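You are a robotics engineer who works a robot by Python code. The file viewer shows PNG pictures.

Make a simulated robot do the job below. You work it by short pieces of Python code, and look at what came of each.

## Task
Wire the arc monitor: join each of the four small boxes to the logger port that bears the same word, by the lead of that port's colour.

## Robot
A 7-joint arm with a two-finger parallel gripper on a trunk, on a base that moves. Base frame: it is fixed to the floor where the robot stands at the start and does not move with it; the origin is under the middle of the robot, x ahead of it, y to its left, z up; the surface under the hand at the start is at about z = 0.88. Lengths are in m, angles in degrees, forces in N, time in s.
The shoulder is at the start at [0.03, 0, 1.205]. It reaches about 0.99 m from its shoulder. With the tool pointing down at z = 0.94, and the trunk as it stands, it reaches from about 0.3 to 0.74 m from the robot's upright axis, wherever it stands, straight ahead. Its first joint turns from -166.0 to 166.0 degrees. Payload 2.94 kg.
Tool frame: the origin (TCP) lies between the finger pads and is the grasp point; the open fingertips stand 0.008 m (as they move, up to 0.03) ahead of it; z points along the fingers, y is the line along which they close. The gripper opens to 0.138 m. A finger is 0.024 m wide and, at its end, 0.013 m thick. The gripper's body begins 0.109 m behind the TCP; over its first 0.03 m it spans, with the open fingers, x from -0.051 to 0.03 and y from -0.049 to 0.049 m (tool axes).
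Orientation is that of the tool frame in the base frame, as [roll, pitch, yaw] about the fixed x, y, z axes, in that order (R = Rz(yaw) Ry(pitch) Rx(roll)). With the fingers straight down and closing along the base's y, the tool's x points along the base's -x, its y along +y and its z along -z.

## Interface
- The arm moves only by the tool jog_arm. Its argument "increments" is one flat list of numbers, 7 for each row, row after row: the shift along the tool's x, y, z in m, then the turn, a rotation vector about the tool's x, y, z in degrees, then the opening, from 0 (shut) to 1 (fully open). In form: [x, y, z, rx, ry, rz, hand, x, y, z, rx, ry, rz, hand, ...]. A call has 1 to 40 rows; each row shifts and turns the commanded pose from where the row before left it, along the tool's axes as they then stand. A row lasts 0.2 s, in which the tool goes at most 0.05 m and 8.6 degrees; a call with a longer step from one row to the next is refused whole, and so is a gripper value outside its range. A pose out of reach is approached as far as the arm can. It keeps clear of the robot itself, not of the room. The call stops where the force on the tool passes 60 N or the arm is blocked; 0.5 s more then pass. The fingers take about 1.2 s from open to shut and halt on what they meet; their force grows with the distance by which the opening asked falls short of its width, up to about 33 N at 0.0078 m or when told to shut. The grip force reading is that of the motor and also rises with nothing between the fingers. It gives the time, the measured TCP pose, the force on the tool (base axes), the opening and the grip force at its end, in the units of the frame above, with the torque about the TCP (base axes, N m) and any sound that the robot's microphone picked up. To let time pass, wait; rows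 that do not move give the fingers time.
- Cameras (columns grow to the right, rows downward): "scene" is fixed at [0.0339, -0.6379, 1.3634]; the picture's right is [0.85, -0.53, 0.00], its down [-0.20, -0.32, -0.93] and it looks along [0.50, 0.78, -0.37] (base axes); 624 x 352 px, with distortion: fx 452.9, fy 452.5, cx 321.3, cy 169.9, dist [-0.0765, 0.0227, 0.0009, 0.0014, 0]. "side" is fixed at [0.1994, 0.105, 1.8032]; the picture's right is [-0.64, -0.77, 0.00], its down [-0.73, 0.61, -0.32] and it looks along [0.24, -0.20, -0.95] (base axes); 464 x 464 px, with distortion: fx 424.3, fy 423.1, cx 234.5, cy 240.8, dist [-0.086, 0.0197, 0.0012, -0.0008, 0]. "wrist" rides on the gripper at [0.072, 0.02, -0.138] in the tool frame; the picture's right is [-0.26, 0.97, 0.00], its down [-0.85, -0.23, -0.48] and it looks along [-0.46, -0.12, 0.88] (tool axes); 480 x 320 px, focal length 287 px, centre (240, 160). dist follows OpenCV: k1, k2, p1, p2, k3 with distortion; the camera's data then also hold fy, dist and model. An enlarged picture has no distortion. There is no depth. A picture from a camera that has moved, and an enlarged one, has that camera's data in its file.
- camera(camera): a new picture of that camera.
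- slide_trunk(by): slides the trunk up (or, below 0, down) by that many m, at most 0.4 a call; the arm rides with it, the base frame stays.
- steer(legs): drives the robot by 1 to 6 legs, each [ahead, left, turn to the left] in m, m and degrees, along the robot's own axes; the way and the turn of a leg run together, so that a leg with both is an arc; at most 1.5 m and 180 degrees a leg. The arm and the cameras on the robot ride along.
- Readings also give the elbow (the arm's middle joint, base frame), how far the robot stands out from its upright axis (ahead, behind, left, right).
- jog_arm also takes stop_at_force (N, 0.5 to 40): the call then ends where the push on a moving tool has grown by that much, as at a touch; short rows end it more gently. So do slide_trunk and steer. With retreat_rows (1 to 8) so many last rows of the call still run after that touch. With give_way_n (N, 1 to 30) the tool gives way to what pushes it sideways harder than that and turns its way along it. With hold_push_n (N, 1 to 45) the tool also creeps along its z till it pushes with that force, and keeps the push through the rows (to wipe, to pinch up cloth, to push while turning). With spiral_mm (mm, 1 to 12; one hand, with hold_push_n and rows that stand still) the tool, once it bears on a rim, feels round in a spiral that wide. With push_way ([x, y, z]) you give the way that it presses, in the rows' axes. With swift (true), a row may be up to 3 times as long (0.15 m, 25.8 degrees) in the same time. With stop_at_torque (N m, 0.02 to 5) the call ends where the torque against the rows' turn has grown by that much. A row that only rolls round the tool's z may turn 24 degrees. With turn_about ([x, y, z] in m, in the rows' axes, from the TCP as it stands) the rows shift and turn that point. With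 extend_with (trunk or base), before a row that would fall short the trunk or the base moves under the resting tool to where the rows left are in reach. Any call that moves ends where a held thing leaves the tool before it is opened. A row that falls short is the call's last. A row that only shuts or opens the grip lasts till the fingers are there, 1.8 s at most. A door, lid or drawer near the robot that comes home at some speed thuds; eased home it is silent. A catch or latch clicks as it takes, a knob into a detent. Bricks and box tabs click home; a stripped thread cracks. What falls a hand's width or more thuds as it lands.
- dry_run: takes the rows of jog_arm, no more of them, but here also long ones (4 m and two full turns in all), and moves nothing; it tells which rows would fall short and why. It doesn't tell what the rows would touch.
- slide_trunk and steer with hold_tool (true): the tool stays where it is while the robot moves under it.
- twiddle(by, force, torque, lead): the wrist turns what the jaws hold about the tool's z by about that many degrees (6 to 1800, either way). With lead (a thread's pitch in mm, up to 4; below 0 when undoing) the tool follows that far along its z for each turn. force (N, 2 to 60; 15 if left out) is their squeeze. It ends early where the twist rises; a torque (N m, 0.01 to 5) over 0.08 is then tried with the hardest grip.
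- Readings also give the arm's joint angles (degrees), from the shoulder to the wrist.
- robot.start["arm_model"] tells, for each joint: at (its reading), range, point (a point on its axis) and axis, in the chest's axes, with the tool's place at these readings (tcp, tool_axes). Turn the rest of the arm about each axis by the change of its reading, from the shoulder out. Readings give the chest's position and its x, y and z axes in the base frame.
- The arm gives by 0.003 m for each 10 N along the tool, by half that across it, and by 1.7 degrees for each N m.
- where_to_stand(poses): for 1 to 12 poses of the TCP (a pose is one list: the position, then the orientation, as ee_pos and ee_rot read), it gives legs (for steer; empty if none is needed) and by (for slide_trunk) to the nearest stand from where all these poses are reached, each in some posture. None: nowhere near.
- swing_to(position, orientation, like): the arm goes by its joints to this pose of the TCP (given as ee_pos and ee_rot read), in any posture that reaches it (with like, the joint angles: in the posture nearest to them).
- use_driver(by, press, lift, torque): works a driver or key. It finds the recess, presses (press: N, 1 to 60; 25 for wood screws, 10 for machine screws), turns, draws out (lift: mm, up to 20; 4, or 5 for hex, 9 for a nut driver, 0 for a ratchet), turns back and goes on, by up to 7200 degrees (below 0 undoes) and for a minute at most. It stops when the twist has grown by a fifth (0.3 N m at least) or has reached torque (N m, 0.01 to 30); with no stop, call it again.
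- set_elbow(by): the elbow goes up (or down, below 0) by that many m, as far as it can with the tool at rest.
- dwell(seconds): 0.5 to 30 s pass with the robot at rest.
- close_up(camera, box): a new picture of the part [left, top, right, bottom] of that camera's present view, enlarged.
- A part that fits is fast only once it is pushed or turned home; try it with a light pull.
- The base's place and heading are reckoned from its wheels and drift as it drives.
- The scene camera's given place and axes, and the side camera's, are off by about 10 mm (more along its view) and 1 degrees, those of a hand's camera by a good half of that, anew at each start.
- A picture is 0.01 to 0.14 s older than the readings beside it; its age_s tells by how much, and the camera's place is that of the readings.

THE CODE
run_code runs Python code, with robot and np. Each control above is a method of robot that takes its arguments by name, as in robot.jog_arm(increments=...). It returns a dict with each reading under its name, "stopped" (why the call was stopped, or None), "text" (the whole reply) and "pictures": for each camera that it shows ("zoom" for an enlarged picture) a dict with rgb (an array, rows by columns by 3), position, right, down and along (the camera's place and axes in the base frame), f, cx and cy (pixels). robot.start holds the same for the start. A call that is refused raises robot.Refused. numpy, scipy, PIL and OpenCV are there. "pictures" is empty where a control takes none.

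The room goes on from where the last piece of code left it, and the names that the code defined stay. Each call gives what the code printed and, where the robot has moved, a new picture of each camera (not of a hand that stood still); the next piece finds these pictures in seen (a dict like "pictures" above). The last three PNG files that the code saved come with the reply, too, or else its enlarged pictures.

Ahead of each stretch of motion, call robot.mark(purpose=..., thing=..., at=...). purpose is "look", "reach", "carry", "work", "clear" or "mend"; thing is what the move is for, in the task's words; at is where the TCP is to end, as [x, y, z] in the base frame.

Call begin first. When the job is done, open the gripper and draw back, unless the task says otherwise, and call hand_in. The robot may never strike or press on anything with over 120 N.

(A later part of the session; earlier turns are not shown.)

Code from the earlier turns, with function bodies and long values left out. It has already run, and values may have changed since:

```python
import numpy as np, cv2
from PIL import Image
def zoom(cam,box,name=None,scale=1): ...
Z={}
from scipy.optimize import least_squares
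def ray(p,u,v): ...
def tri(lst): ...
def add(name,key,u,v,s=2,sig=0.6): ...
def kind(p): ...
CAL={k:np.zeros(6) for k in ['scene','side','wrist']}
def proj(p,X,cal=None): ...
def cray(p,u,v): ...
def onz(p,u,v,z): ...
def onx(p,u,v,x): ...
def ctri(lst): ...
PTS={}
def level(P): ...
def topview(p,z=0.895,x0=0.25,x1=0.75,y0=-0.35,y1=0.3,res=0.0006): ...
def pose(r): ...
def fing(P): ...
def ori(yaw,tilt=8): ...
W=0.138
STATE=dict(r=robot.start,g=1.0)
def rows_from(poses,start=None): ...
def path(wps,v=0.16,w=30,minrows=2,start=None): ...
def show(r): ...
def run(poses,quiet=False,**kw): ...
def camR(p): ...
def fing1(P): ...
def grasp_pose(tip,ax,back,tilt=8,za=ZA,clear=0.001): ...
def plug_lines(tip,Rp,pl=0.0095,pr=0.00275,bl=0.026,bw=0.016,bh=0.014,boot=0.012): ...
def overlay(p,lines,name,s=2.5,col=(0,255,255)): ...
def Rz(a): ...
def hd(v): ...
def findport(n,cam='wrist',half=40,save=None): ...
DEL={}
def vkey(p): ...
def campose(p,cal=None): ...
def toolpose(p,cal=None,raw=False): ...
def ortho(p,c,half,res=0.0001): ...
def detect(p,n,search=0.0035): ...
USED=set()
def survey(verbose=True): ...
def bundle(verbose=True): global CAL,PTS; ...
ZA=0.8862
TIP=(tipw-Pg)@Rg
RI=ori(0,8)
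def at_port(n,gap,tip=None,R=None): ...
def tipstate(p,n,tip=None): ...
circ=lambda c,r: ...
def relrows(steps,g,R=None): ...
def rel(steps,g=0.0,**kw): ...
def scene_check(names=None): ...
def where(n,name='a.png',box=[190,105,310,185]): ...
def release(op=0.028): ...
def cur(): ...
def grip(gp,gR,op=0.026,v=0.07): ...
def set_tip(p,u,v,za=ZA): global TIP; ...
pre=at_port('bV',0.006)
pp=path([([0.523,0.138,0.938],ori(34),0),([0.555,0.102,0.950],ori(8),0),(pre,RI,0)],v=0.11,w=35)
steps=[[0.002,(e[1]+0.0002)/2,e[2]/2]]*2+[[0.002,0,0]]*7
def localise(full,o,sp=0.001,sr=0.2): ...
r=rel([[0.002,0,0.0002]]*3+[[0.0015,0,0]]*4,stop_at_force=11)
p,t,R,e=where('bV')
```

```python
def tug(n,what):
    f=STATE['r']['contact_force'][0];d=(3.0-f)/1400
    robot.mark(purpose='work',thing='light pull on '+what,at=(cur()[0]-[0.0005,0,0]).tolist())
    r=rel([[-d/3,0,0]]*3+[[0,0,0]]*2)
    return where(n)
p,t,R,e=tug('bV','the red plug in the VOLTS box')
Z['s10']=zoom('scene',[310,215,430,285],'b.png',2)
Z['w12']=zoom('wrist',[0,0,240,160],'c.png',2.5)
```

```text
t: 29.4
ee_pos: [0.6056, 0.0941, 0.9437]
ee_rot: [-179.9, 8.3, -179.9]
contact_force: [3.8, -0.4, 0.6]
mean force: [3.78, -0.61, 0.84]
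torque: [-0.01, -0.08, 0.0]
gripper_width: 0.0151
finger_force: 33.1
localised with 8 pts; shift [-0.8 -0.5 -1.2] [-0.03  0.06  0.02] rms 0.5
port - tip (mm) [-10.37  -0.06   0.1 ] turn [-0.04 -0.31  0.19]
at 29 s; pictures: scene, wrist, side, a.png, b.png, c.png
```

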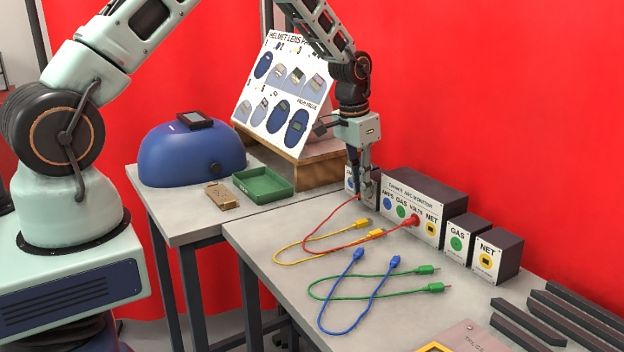

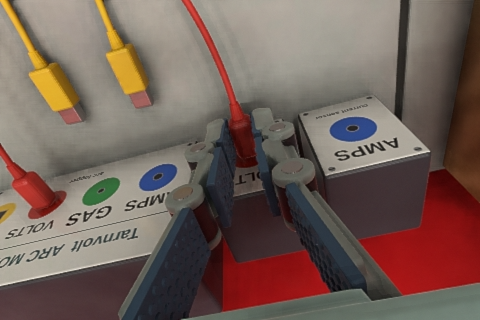

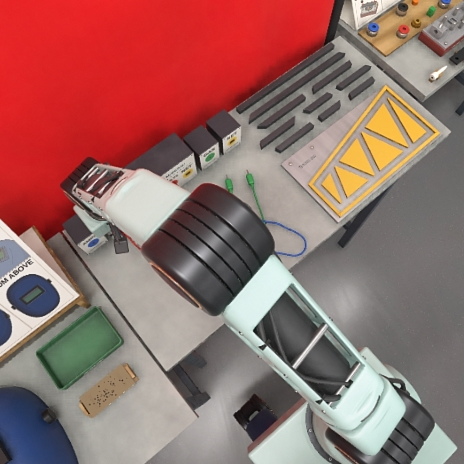

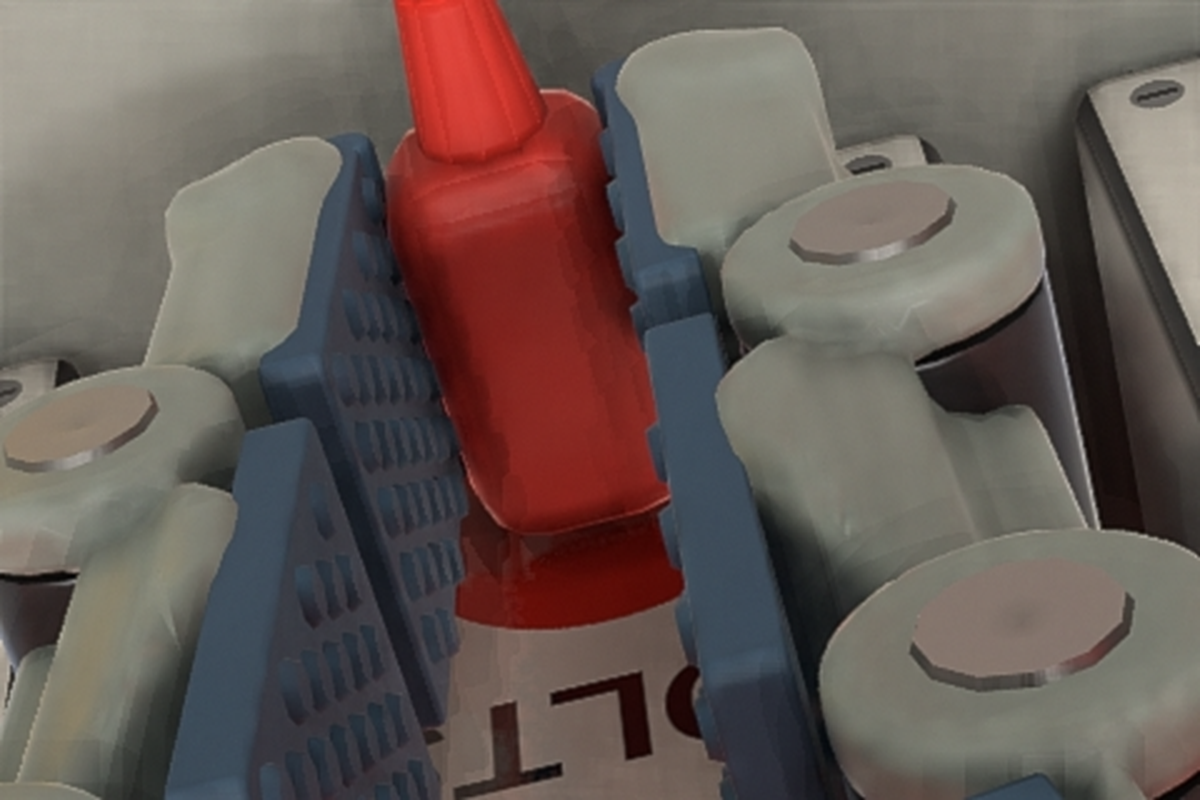

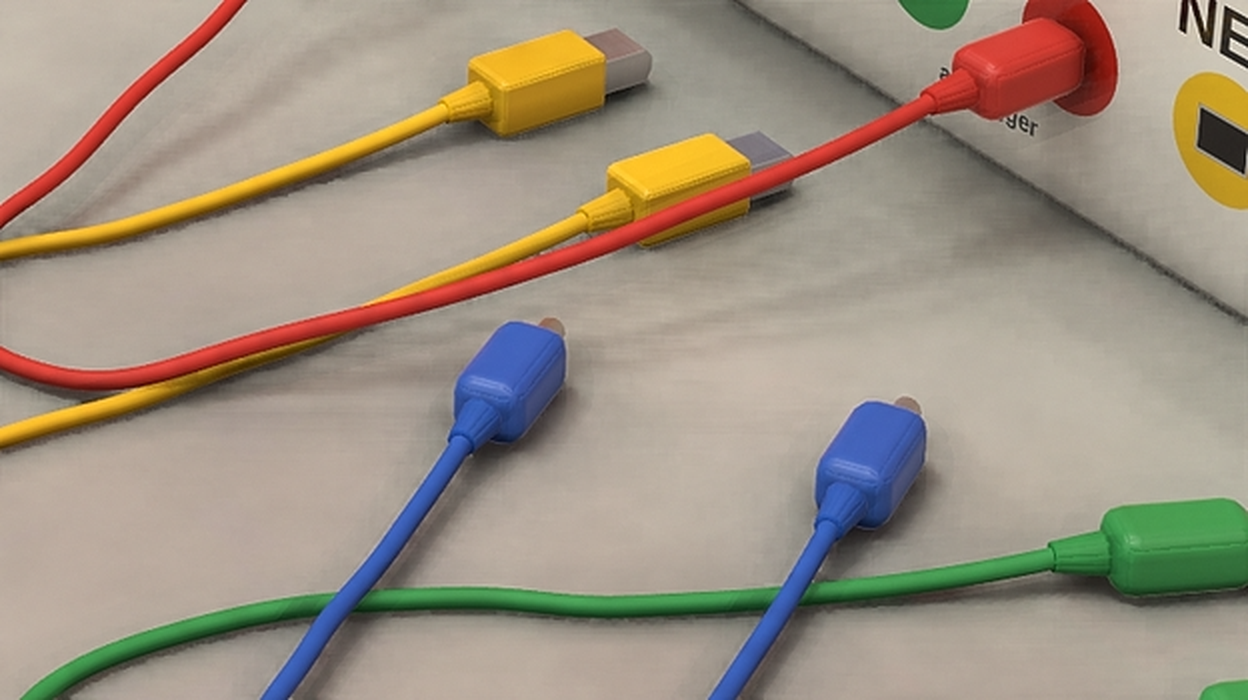

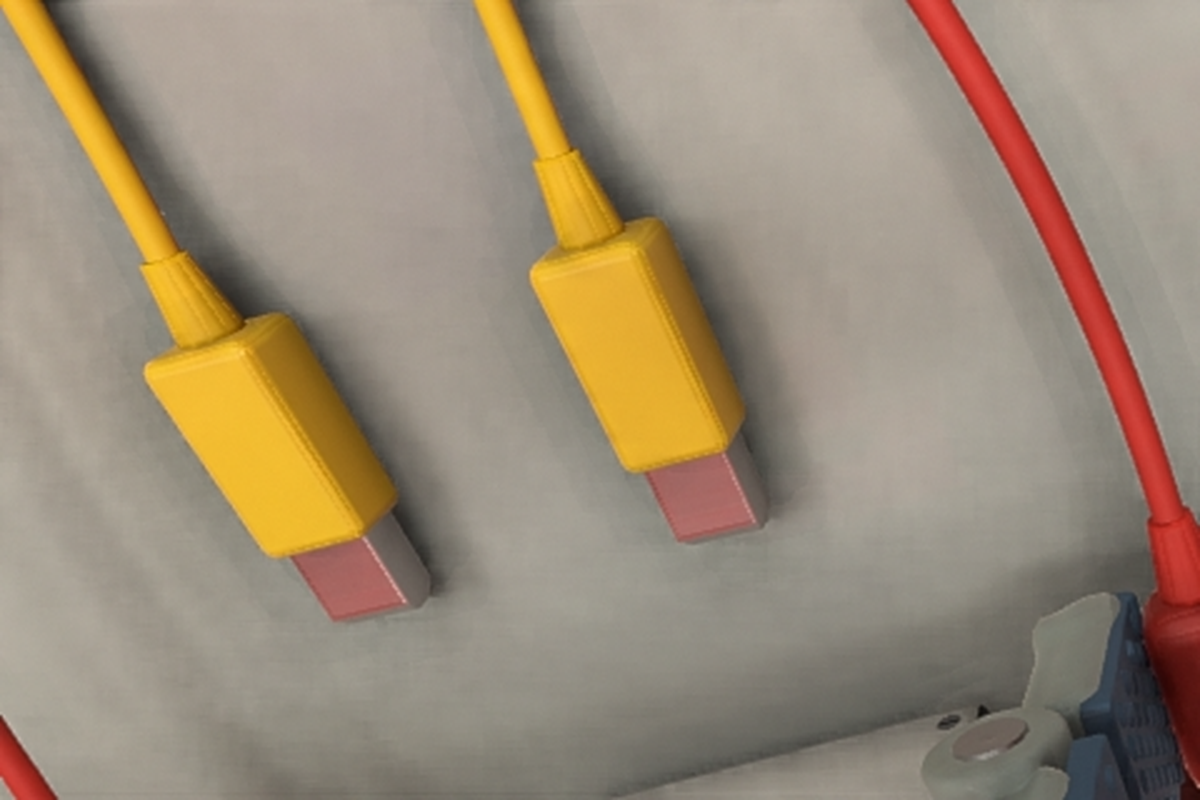

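```python
tip,bt=PTS['B1t'].copy(),PTS['B1b'].copy()
gp,gR=grasp_pose(tip,tip-bt,0.0255,clear=0.0015);print(gp,hd(tip-bt))
release()
P,R=cur();pre=gp-gR[:,2]*0.042-gR[:,1]*0.014
robot.mark(purpose='reach',thing='blue lead, first plug',at=gp.tolist())
pp=path([(P+[-0.006,0,0.028],RI,0.028/W),([0.535,0.01,0.99],ori(16),0.028/W),(pre,gR,0.026/W)],v=0.15)
r=run(pp,quiet=True);show(r)
full,o=survey(False);localise(full,o)
Z['w13']=zoom('wrist',[140,20,380,180],None,2.5)
overlay(Z['w13'],plug_lines(tip,Rz(hd(tip-bt)),bw=0.015,bh=0.013),'a.png')
Z['s10']=zoom('scene',[310,215,430,285],'b.png',2)
Z['d6']=zoom('side',[140,170,260,290],'c.png',2)
```

```text
[ 0.47952138 -0.06277936  0.91287812] 30.917146663874302
released [-0.3, -0.4, 0.3] 0.0277 None
{'stopped': None, 't': 32.8, 'ee_pos': [0.4811, -0.0781, 0.9552], 'ee_rot': [179.9, 8.1, -149.2], 'contact_force': [0.3, -0.5, 0.6], 'torque': [0.01, -0.02, 0.03], 'gripper_width': 0.0258, 'finger_force': 0.0}
localised with 14 pts; shift [-1.3 -0.3 -0.4] [-0.01  0.08  0.06] rms 0.25
at 33 s; pictures: scene, wrist, side, a.png, b.png, c.png
```

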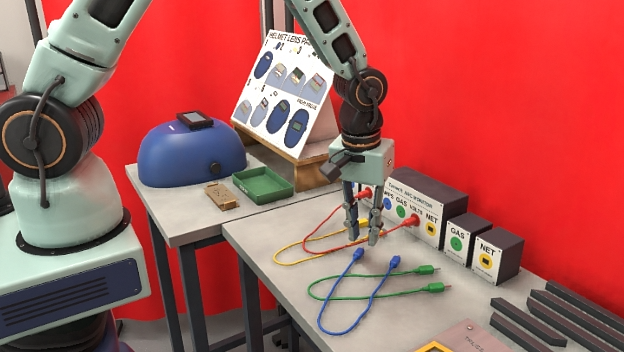

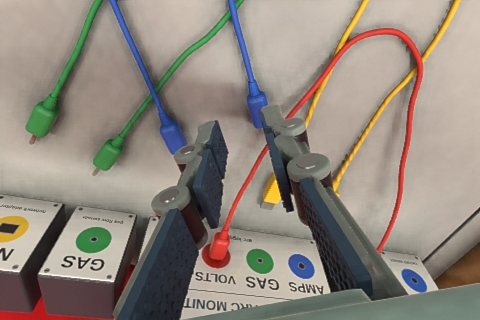

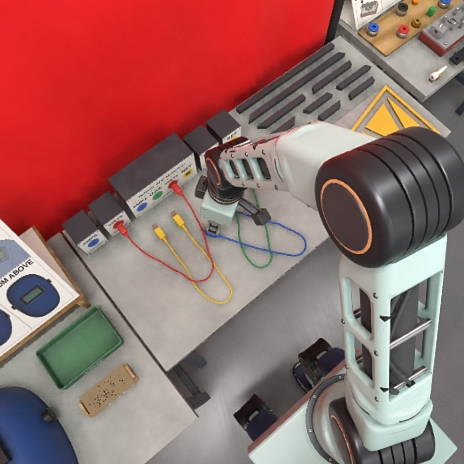

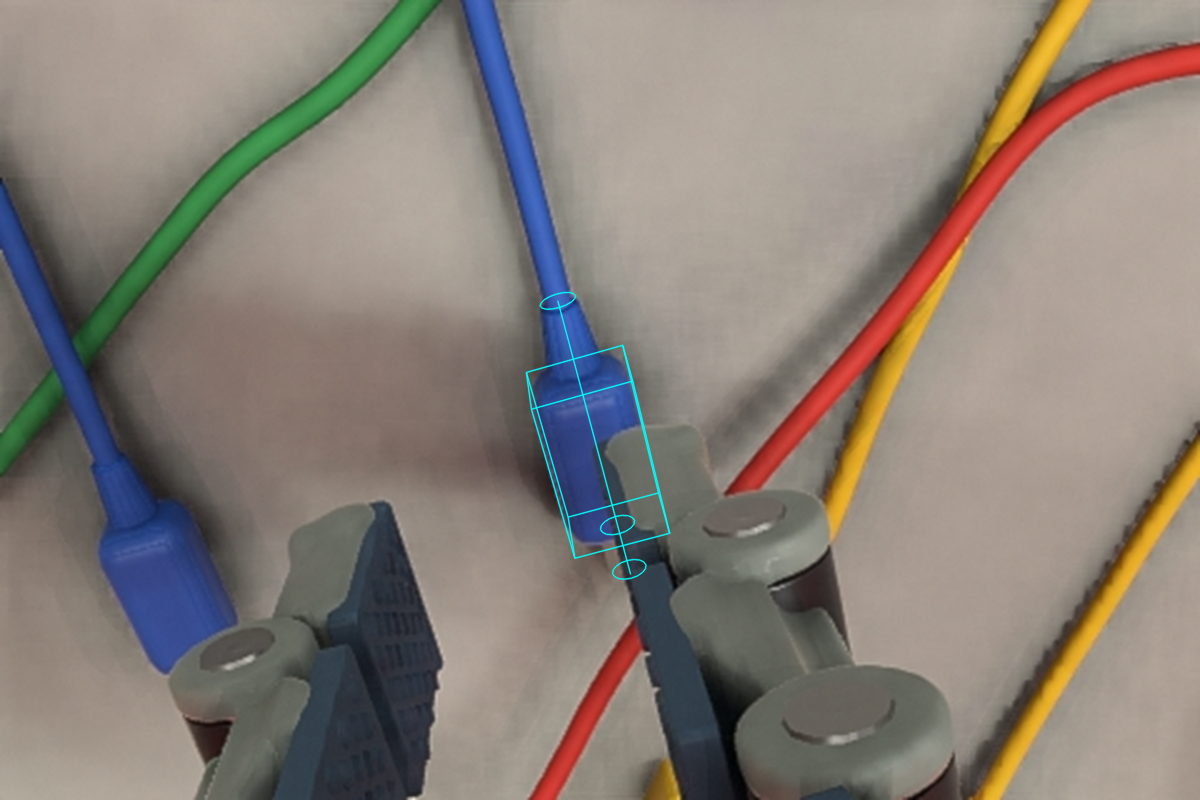

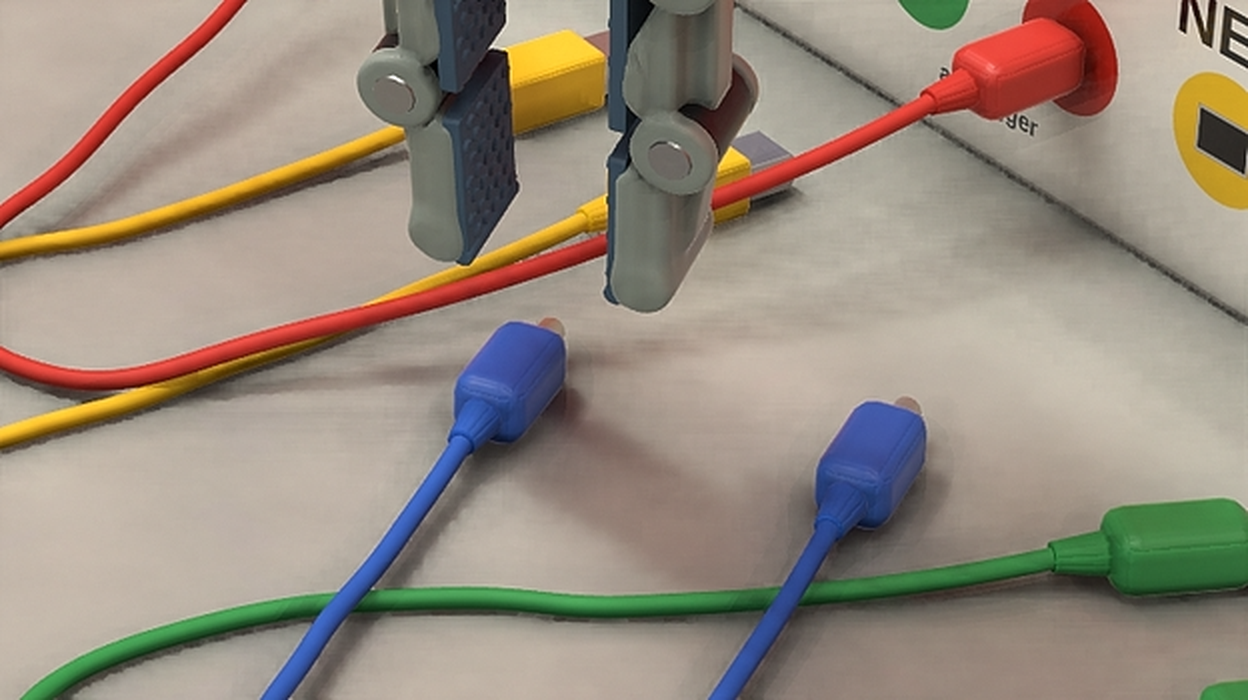

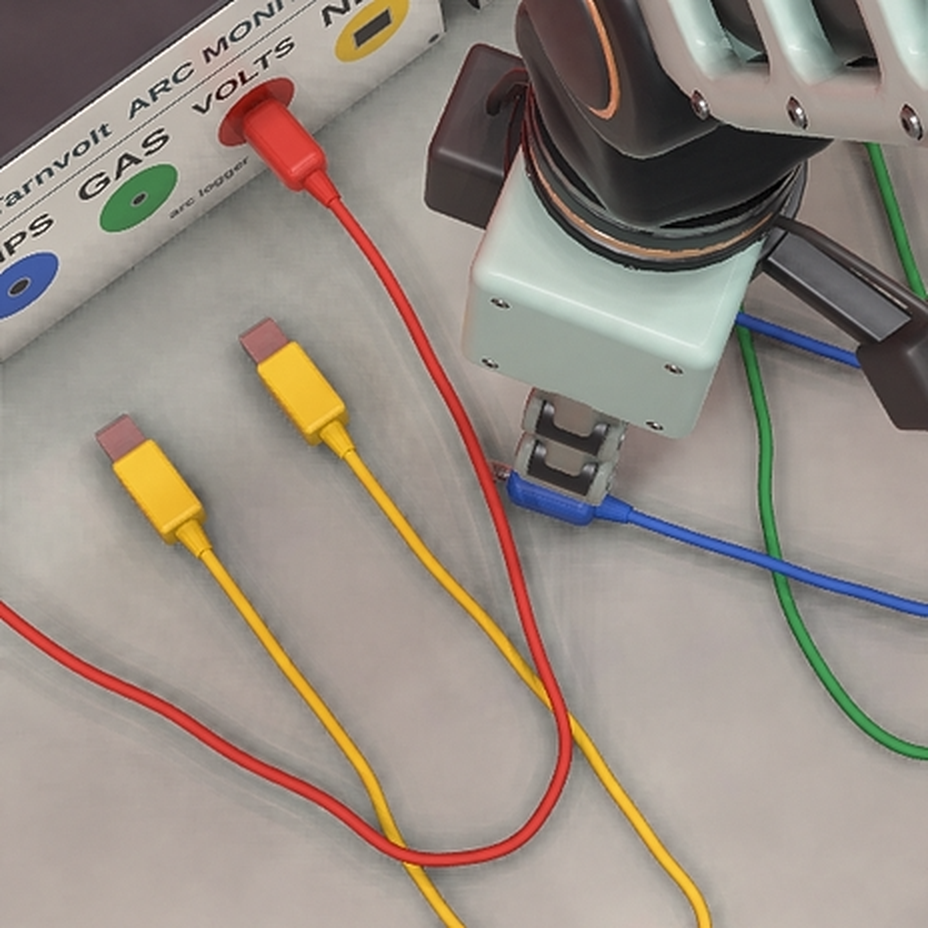

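```python
from scipy import ndimage as ndi
def cmask(p,col):
    h=cv2.cvtColor(p['rgb'],cv2.COLOR_RGB2HSV).astype(int);H,S,V=h[...,0],h[...,1],h[...,2]
    return dict(red=((H<7)|(H>172))&(S>130),blue=(H>105)&(H<122)&(S>135)&(V>95),green=(H>55)&(H<80)&(S>110),yellow=(H>16)&(H<30)&(S>150))[col]
def trace(col,pics,xs,yr,zr=(0.881,0.93),res=0.0005):
    D=[ndi.distance_transform_edt(cmask(p,col))/p['f'] for p in pics];out=[]
    Y,Zz=np.meshgrid(np.arange(*yr,res),np.arange(*zr,res))
    for x in xs:
        G=np.stack([np.full_like(Y,x),Y,Zz],-1);sc=np.ones_like(Y)
        for p,d in zip(pics,D):
            uv=proj(p,G)-0.5;sc*=ndi.map_coordinates(d,[uv[...,1],uv[...,0]],order=1)*1000
        if sc.max()>0: i=np.unravel_index(np.argmax(sc),sc.shape);out.append(G[i])
    return np.array(out)
c=trace('red',[Z['s10'],Z['d6']],np.arange(0.43,0.59,0.01),(-0.08,0.0))
for q in c: print(q.round(4),'in grasp frame',((q-gp)@gR).round(4))
```

```text
[ 0.43   -0.018   0.8845] in grasp frame [0.0232 0.0639 0.0254]
[ 0.44  -0.022  0.887] in grasp frame [0.0164 0.0553 0.0238]
[ 0.45   -0.025   0.8885] in grasp frame [0.0093 0.0476 0.0233]
[ 0.46   -0.029   0.8905] in grasp frame [0.0025 0.039  0.0222]
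[ 0.47  -0.034  0.892] in grasp frame [-0.0036  0.0296  0.0216]
[ 0.48   -0.0385  0.8945] in grasp frame [-0.0102  0.0206  0.02  ]
[ 0.49  -0.042  0.896] in grasp frame [-0.0171  0.0124  0.0195]
[ 0.5    -0.0455  0.8985] in grasp frame [-0.0242  0.0043  0.0179]
[ 0.51   -0.0485  0.9005] in grasp frame [-0.0314 -0.0034  0.0169]
[ 0.54   -0.0555  0.907 ] in grasp frame [-0.0543 -0.0248  0.0136]
[ 0.55   -0.0575  0.909 ] in grasp frame [-0.062  -0.0317  0.0126]
[ 0.56   -0.0595  0.911 ] in grasp frame [-0.0698 -0.0385  0.0117]
[ 0.57   -0.0605  0.9125] in grasp frame [-0.078  -0.0445  0.0113]
[ 0.58  -0.061  0.914] in grasp frame [-0.0864 -0.0501  0.011 ]
at 33 s; pictures: none, as the robot has not moved
```

```python
pp=path([(gp+gR@[0.014,-0.002,-0.018],gR,0.025/W),(gp+gR@[0.009,0,-0.004],gR,0.024/W),(gp,gR,0.024/W)],v=0.06)
r=run(pp+[(gp,gR,0.0)],quiet=True);show(r)
full,o=survey(False);localise(full,o)
Z['w14']=zoom('wrist',[185,90,320,180],'a.png',2.5)
print(toolpose(Z['w14'])[0]-gp)
Z['s10']=zoom('scene',[310,215,430,285],'b.png',2)
```

```text
{'stopped': None, 't': 35.3, 'ee_pos': [0.4807, -0.0627, 0.9129], 'ee_rot': [-179.9, 7.6, -149.2], 'contact_force': [-0.1, 0.1, 0.7], 'torque': [-0.01, -0.03, 0.02], 'gripper_width': 0.0152, 'finger_force': 33.4}
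localised with 6 pts; shift [ 0.5 -0.8 -0.6] [ 0.    0.02 -0.13] rms 0.16
[0.00151766 0.00015842 0.0004383 ]
at 35 s; pictures: scene, wrist, side, a.png, b.png
```

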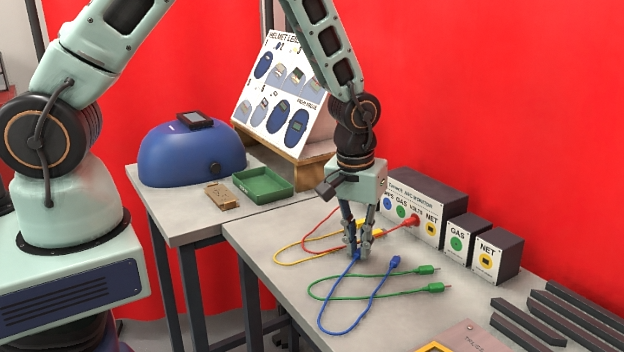

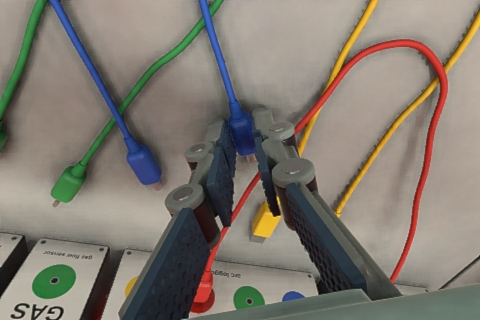

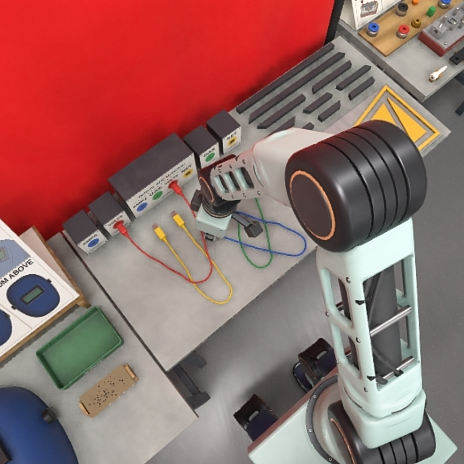

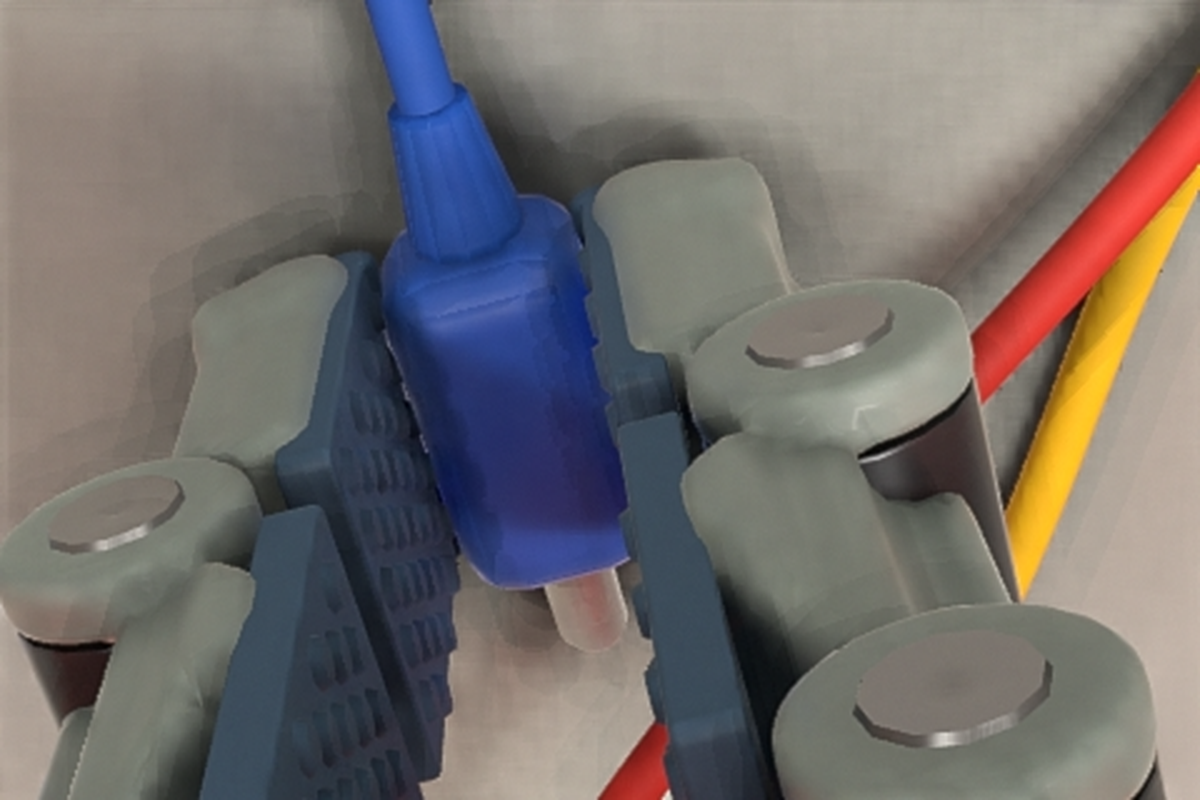

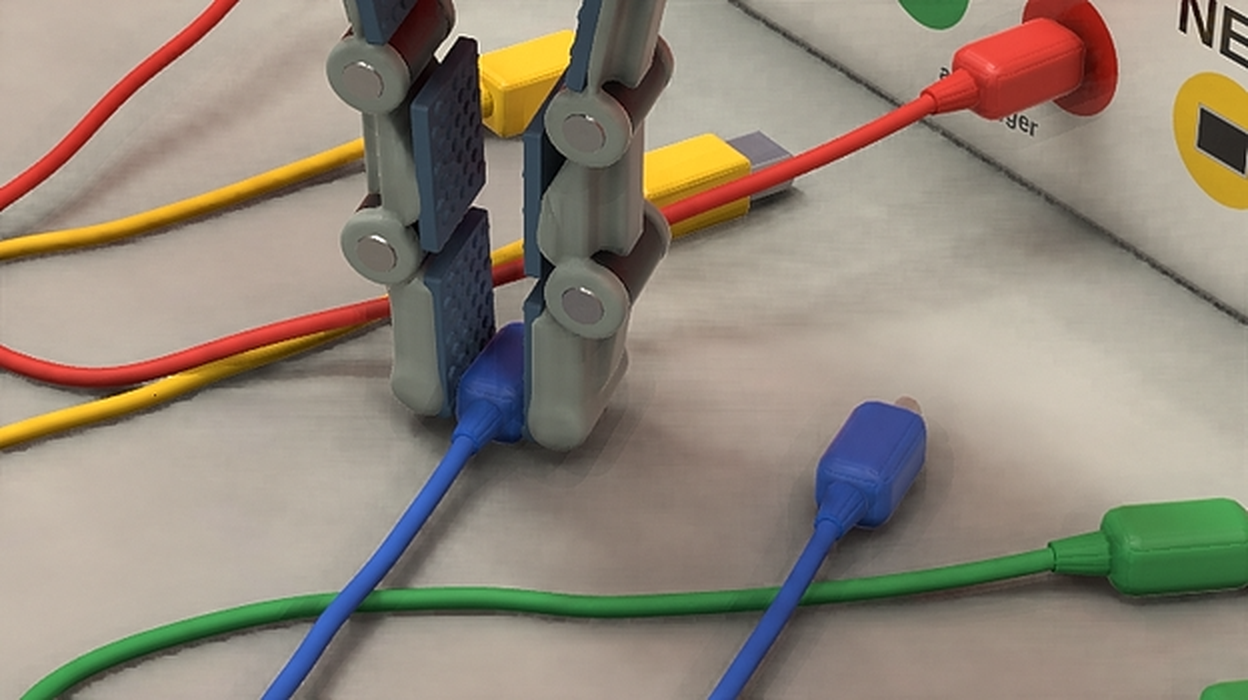

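```python
def set_tip(p,u,v,za=ZA,y=-0.0002):
    global TIP
    Pg,Rg=toolpose(p);TIP=(onz(p,u/2.5,v/2.5,za)-Pg)@Rg;print('tip in tool',TIP.round(4))
    if y is not None: TIP[1]=y
set_tip(Z['w14'],598,649)
P,R=cur()
pre=at_port('bA',0.006)
robot.mark(purpose='carry',thing='blue lead, first plug, to the AMPS box',at=pre.tolist())
pp=path([(P+[-0.008,-0.008,0.012],gR,0),([0.468,-0.055,0.965],ori(32),0),([0.49,0.05,0.985],ori(32),0),([0.545,0.145,0.968],ori(12),0),(pre,RI,0)],v=0.13,w=35)
print(robot.dry_run(increments=rows_from(pp))['text'])
r=run(pp,quiet=True);show(r)
p,t,R,e=where('bA',None)
overlay(p,plug_lines(t,R@RI.T,bw=0.015,bh=0.013)+[circ(PTS['bA'],0.0031),[t,t+np.array([e[0],0,0])]],'a.png')
Z['s10']=zoom('scene',[270,190,470,320],'b.png',2)
```

```text
tip in tool [-0.0246 -0.0003  0.0307]
every row is in reach
{'stopped': None, 't': 38.8, 'ee_pos': [0.5898, 0.1606, 0.9463], 'ee_rot': [179.8, 8.1, -179.8], 'contact_force': [-0.2, -0.3, -0.5], 'torque': [0.0, 0.01, 0.02], 'gripper_width': 0.0152, 'finger_force': 32.9}
localised with 5 pts; shift [ 0.2 -0.9 -1.3] [ 0.01 -0.1   0.  ] rms 0.42
port - tip (mm) [ 7.25  0.08 -1.52] turn [ 0.14 -0.31  0.27]
at 39 s; pictures: scene, wrist, side, a.png, b.png
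```

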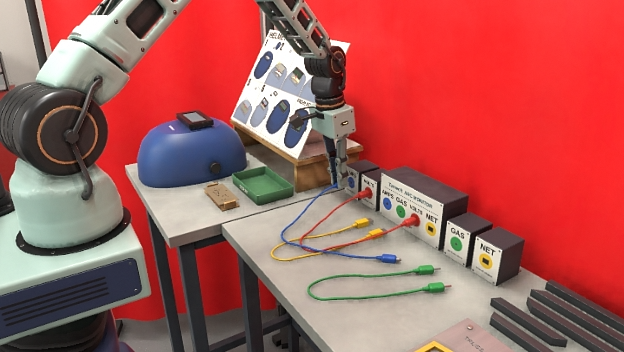

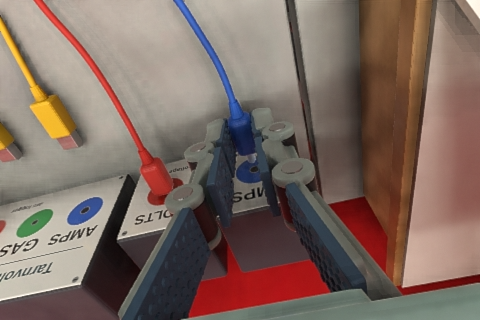

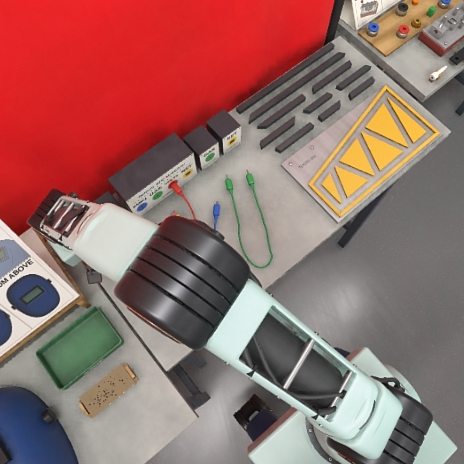

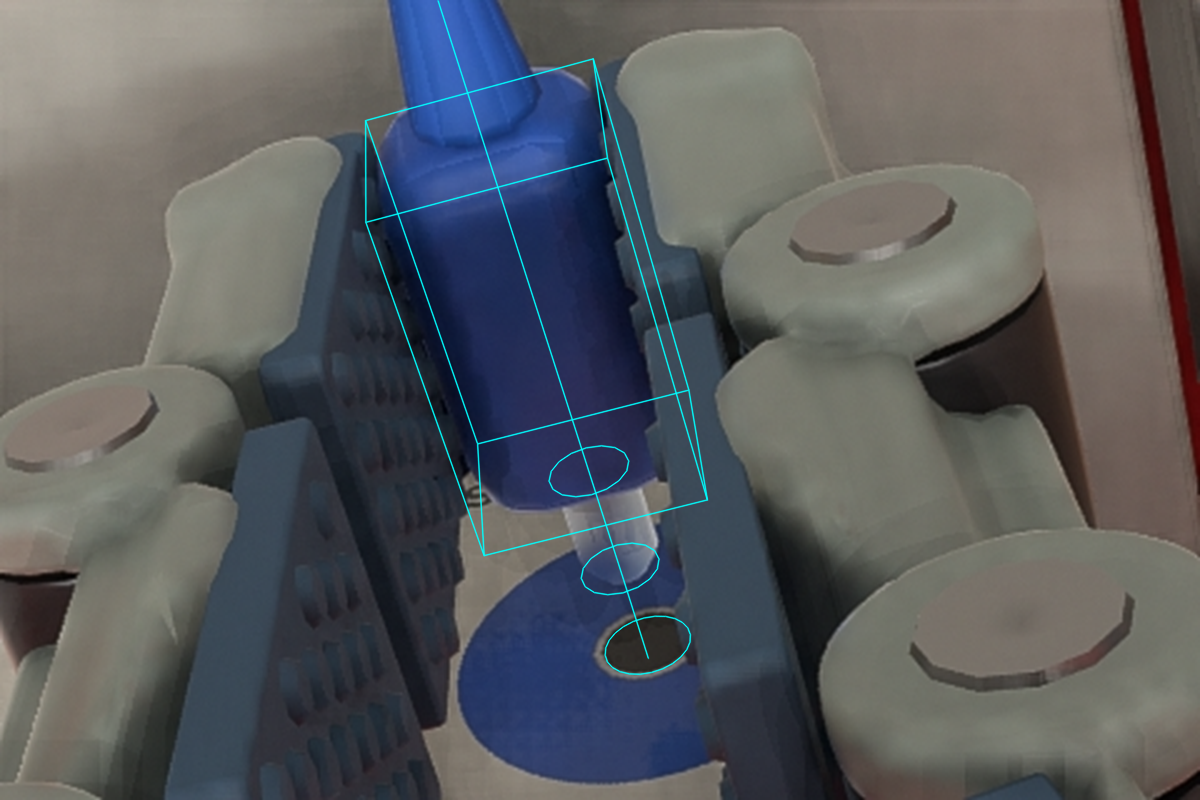

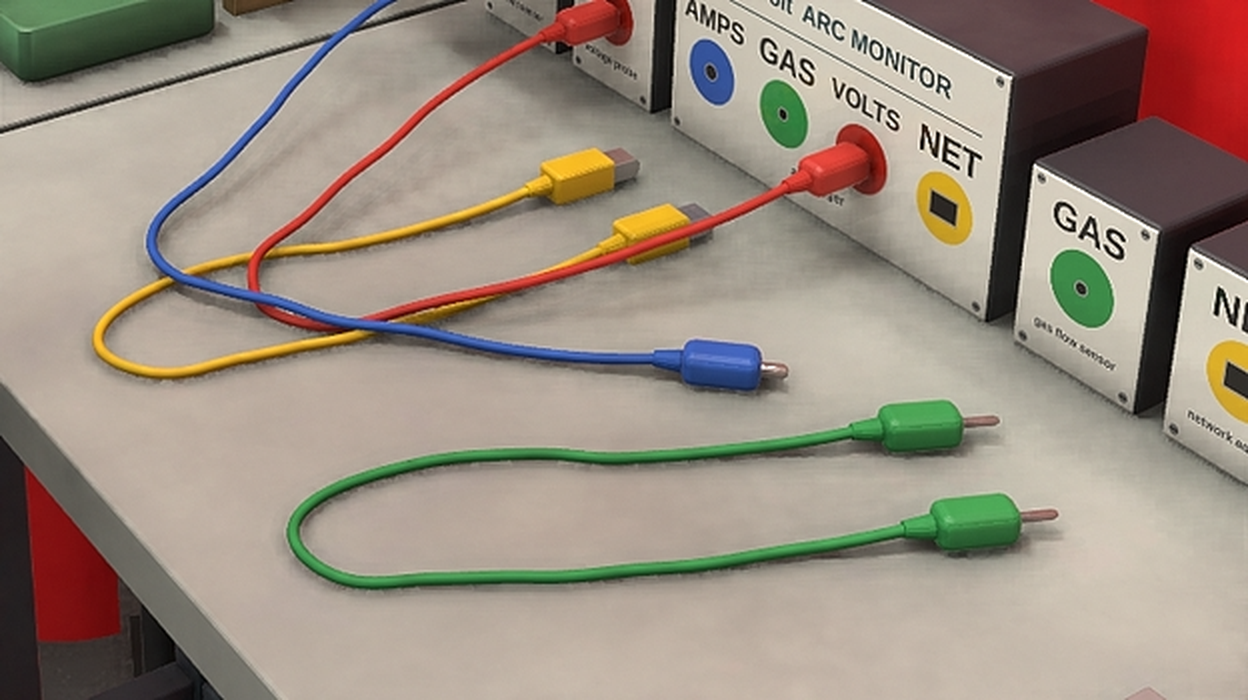

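```python
def push(n,e,depth,what,force=20,over=0.015,dy=0.0,dz=0.0002):
    robot.mark(purpose='work',thing='push '+what+' home',at=at_port(n,-depth).tolist())
    USED.add(n)
    a=max(e[0]-0.002,0.001)
    steps=[[a/2,(e[1]+dy)/2,(e[2]+dz)/2]]*2
    rest=e[0]-a+depth+over;k=int(np.ceil(rest/0.0024))
    steps+=[[rest/k,0,0]]*k
    rel(steps,stop_at_force=force)
    return where(n)
p,t,R,e=push('bA',e,0.010,'the blue plug into the AMPS box')
```

```text
t: 42.0
ee_pos: [0.6069, 0.1605, 0.9448]
ee_rot: [179.8, 7.4, -179.9]
contact_force: [-3.9, -0.3, 3.2]
torque: [-0.02, -0.01, -0.02]
gripper_width: 0.0152
finger_force: 33.1
heard: snap
stopped in row 14: the force on the tool changed by as much as was asked; the commanded pose now lies on the row's line, as far along as the tool got
localised with 7 pts; shift [ 0.1 -1.4 -0.4] [-0.06 -0.18 -0.05] rms 0.39
port - tip (mm) [-10.01   0.2    0.28] turn [0.13 0.35 0.29]
at 42 s; pictures: scene, wrist, side, a.png
```

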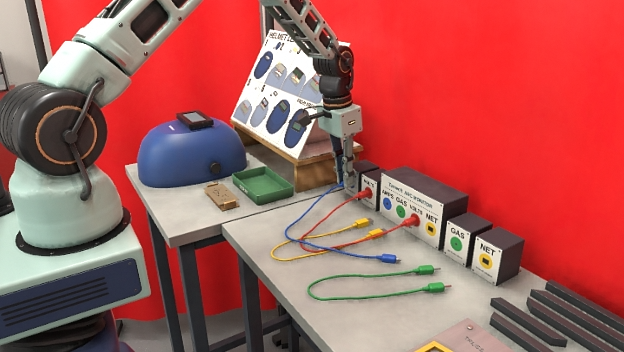

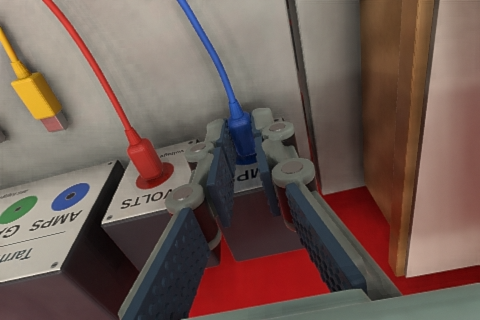

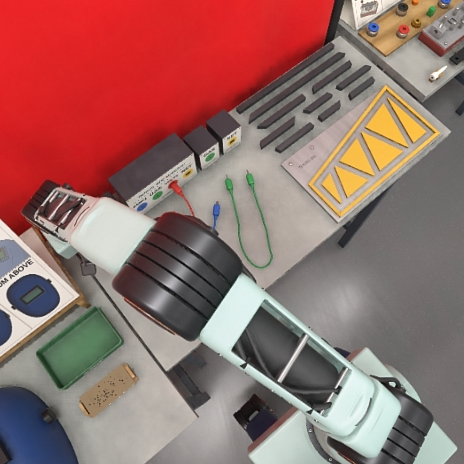

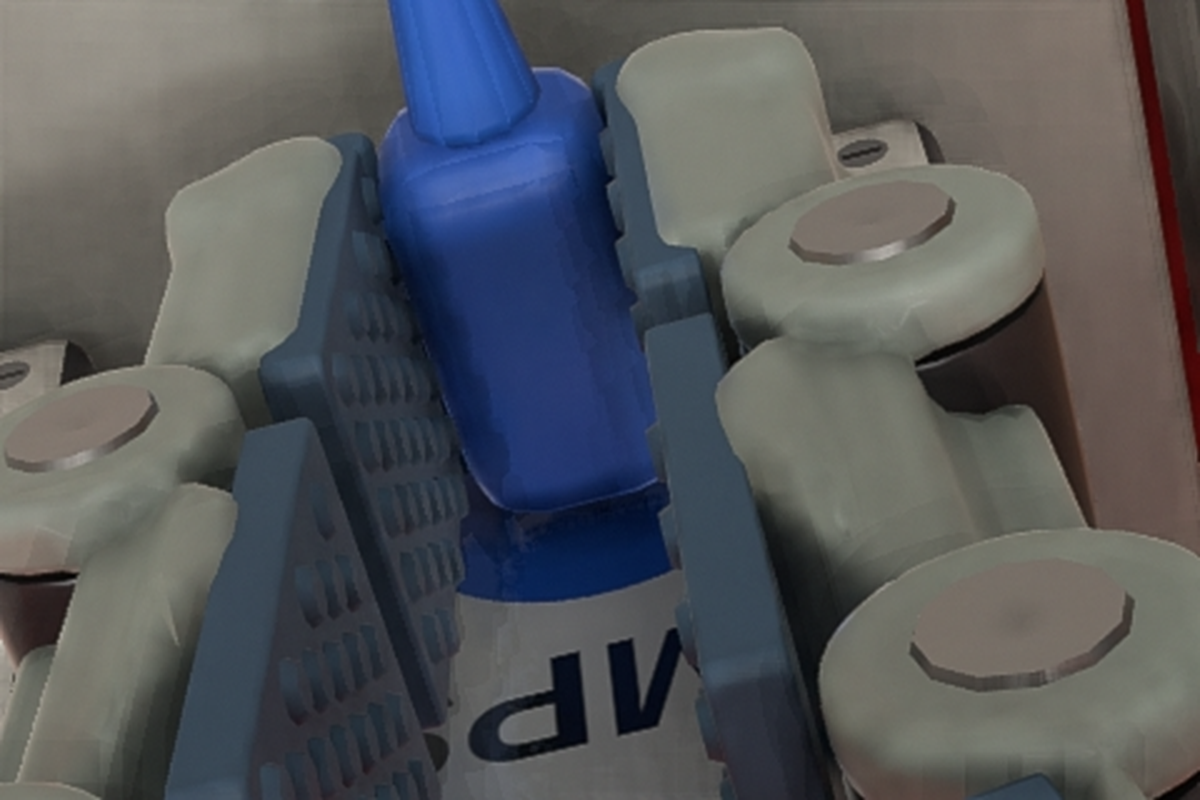

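```python
p,t,R,e=tug('bA','the blue plug in the AMPS box')
Z['s11']=zoom('scene',[335,210,440,275],'a.png',2)
Z['d7']=zoom('side',[195,160,272,237],'b.png',2)
p=zoom('scene',[250,170,510,320]);Image.fromarray(topview(p,z=0.884)).save('c.png')
```

```text
t: 43.0
ee_pos: [0.6064, 0.1604, 0.9443]
ee_rot: [179.6, 8.5, -179.9]
contact_force: [3.9, 1.2, -1.4]
mean force: [4.07, 1.46, -0.92]
torque: [0.03, -0.11, 0.06]
gripper_width: 0.0152
finger_force: 32.6
localised with 7 pts; shift [ 0.8  0.1 -1.2] [ 0.05 -0.03  0.1 ] rms 0.4
port - tip (mm) [-10.02   0.21   0.2 ] turn [ 0.38 -0.77  0.37]
at 43 s; pictures: scene, wrist, side, a.png, b.png, c.png
```

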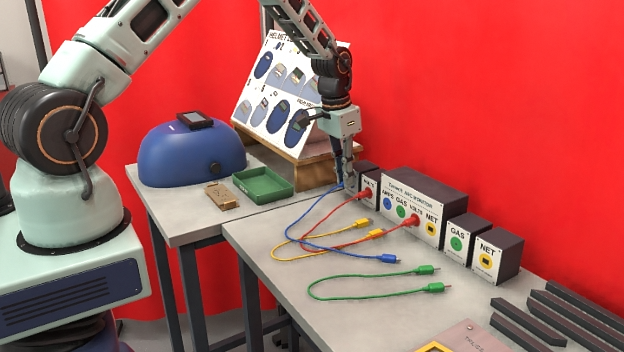

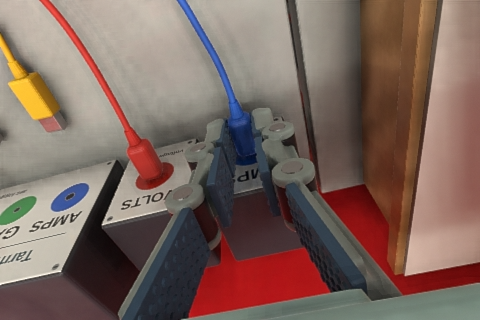

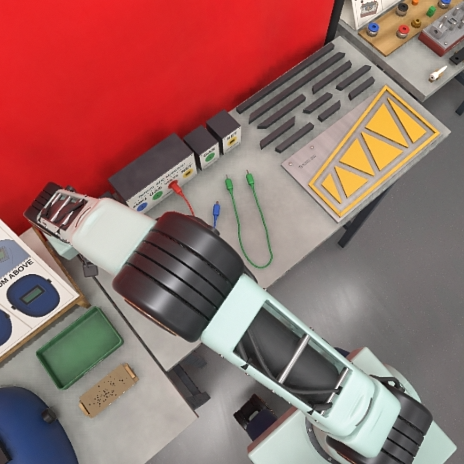

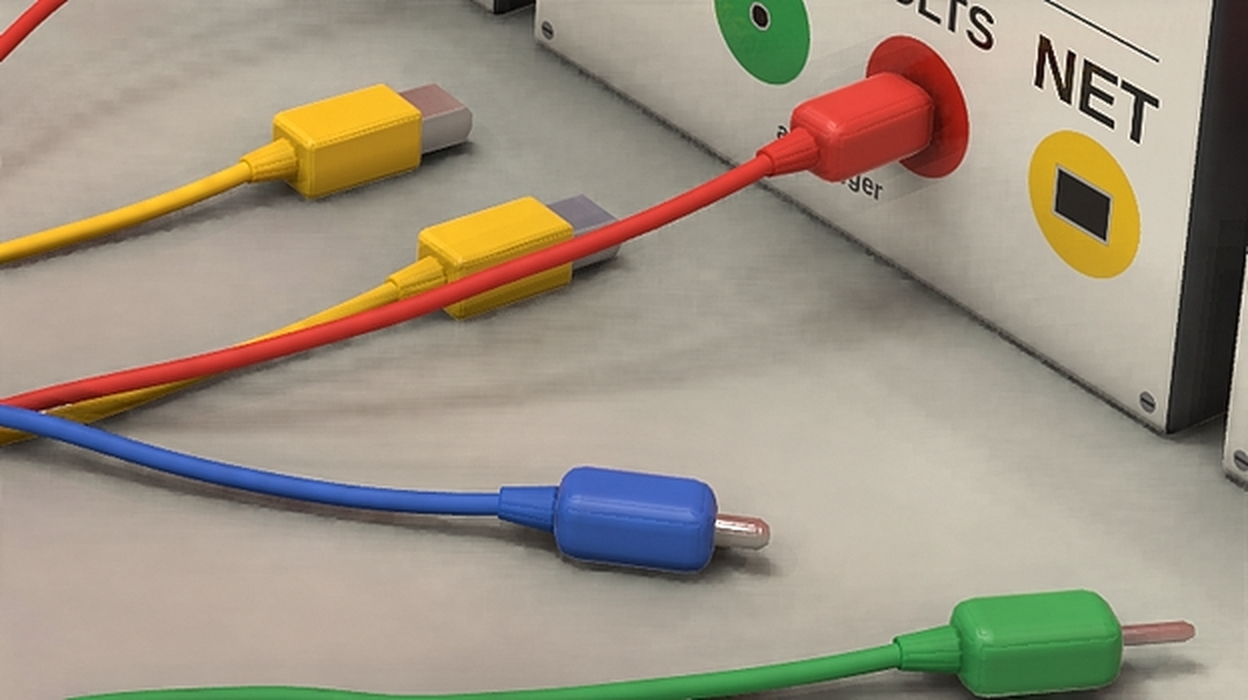

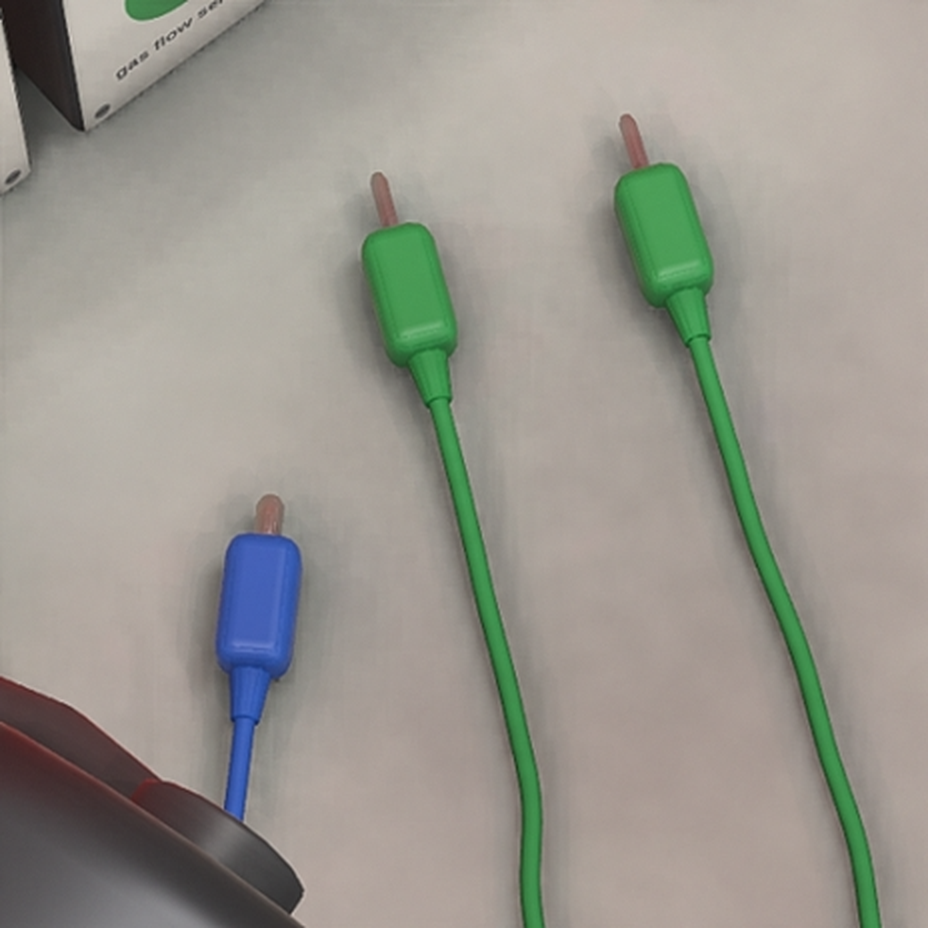

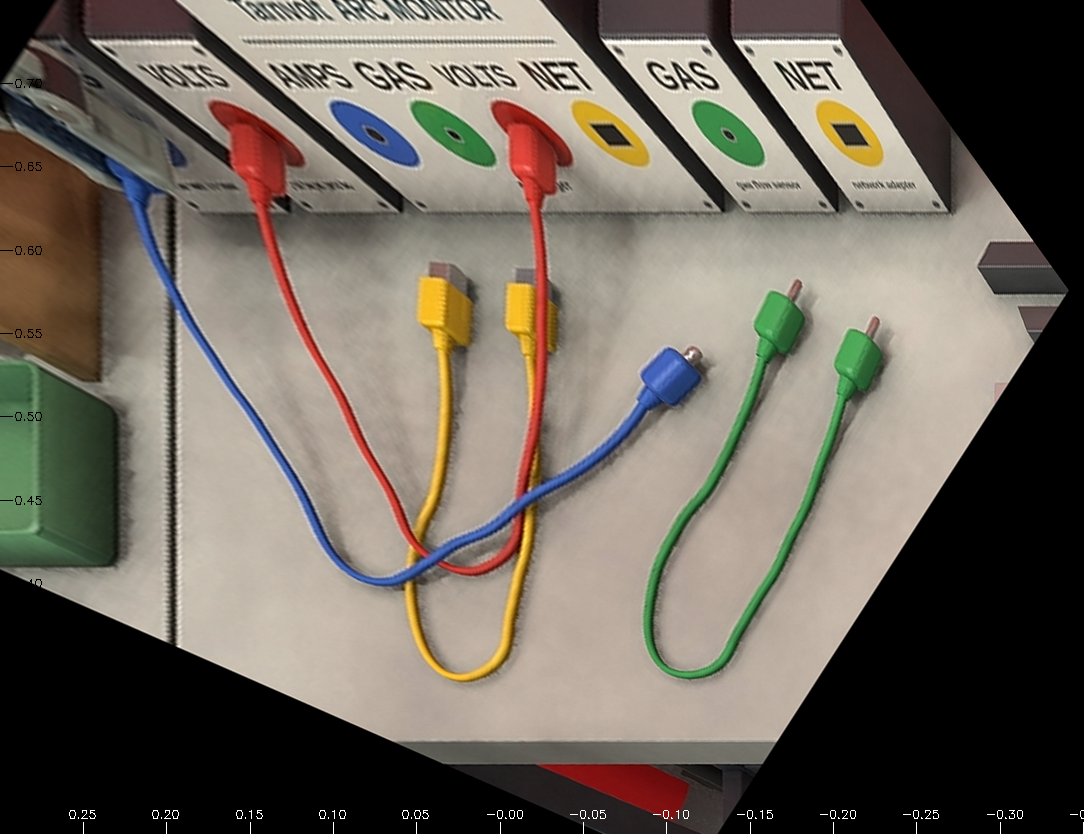

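```python
def T2(a,b): 
    X,res=ctri([(Z['w12'],a[0]/2.5,a[1]/2.5),(Z['d3'],b[0]/2,b[1]/2)]);return X,res
for n,a,b in [('Y1 f-',(680,541),(474,242)),('Y1 f+',(754,527),(435,262)),('Y2 f-',(333,620),(666,114)),('Y2 f+',(411,607),(627,134))]:
    X,res=T2(a,b);print(n,X.round(4),res)
def box_lines(x0,x1,w,h):
    L=[[(x,sy*w/2,sz*h/2) for sy,sz in [(1,1),(1,-1),(-1,-1),(-1,1),(1,1)]] for x in (x0,x1)]
    return L+[[(x0,sy*w/2,sz*h/2),(x1,sy*w/2,sz*h/2)] for sy in (1,-1) for sz in (1,-1)]
def rj_lines(tip,Rp,pl=0.012,sw=0.0117,sh=0.008,bl=0.027,bw=0.015,bh=0.013):
    L=box_lines(0,-pl,sw,sh)+box_lines(-pl,-pl-bl,bw,bh)+[[(0,0,0),(-pl-bl-0.012,0,0)]]
    return [tip+np.array(l)@Rp.T for l in L]
Y1t=np.array([0.5872,0.0298,ZA]);Y2t=np.array([0.5846,-0.0223,ZA])
L=rj_lines(Y1t,Rz(hd(Y1t-PTS['Y1b'])))+rj_lines(Y2t,Rz(hd(Y2t-PTS['Y2b'])))
overlay(Z['w12'],L,'a.png');overlay(Z['s11'],L,'b.png',2);overlay(Z['d3'],L,'c.png',2)
```

```text
Y1 f- [0.5848 0.0241 0.8905] [np.float64(0.23), np.float64(0.23)]
Y1 f+ [0.5871 0.0336 0.8882] [np.float64(0.67), np.float64(0.67)]
Y2 f- [ 0.5819 -0.0279  0.8904] [np.float64(0.08), np.float64(0.08)]
Y2 f+ [ 0.5846 -0.0184  0.8876] [np.float64(0.4), np.float64(0.4)]
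at 43 s; pictures: a.png, b.png, c.png
```

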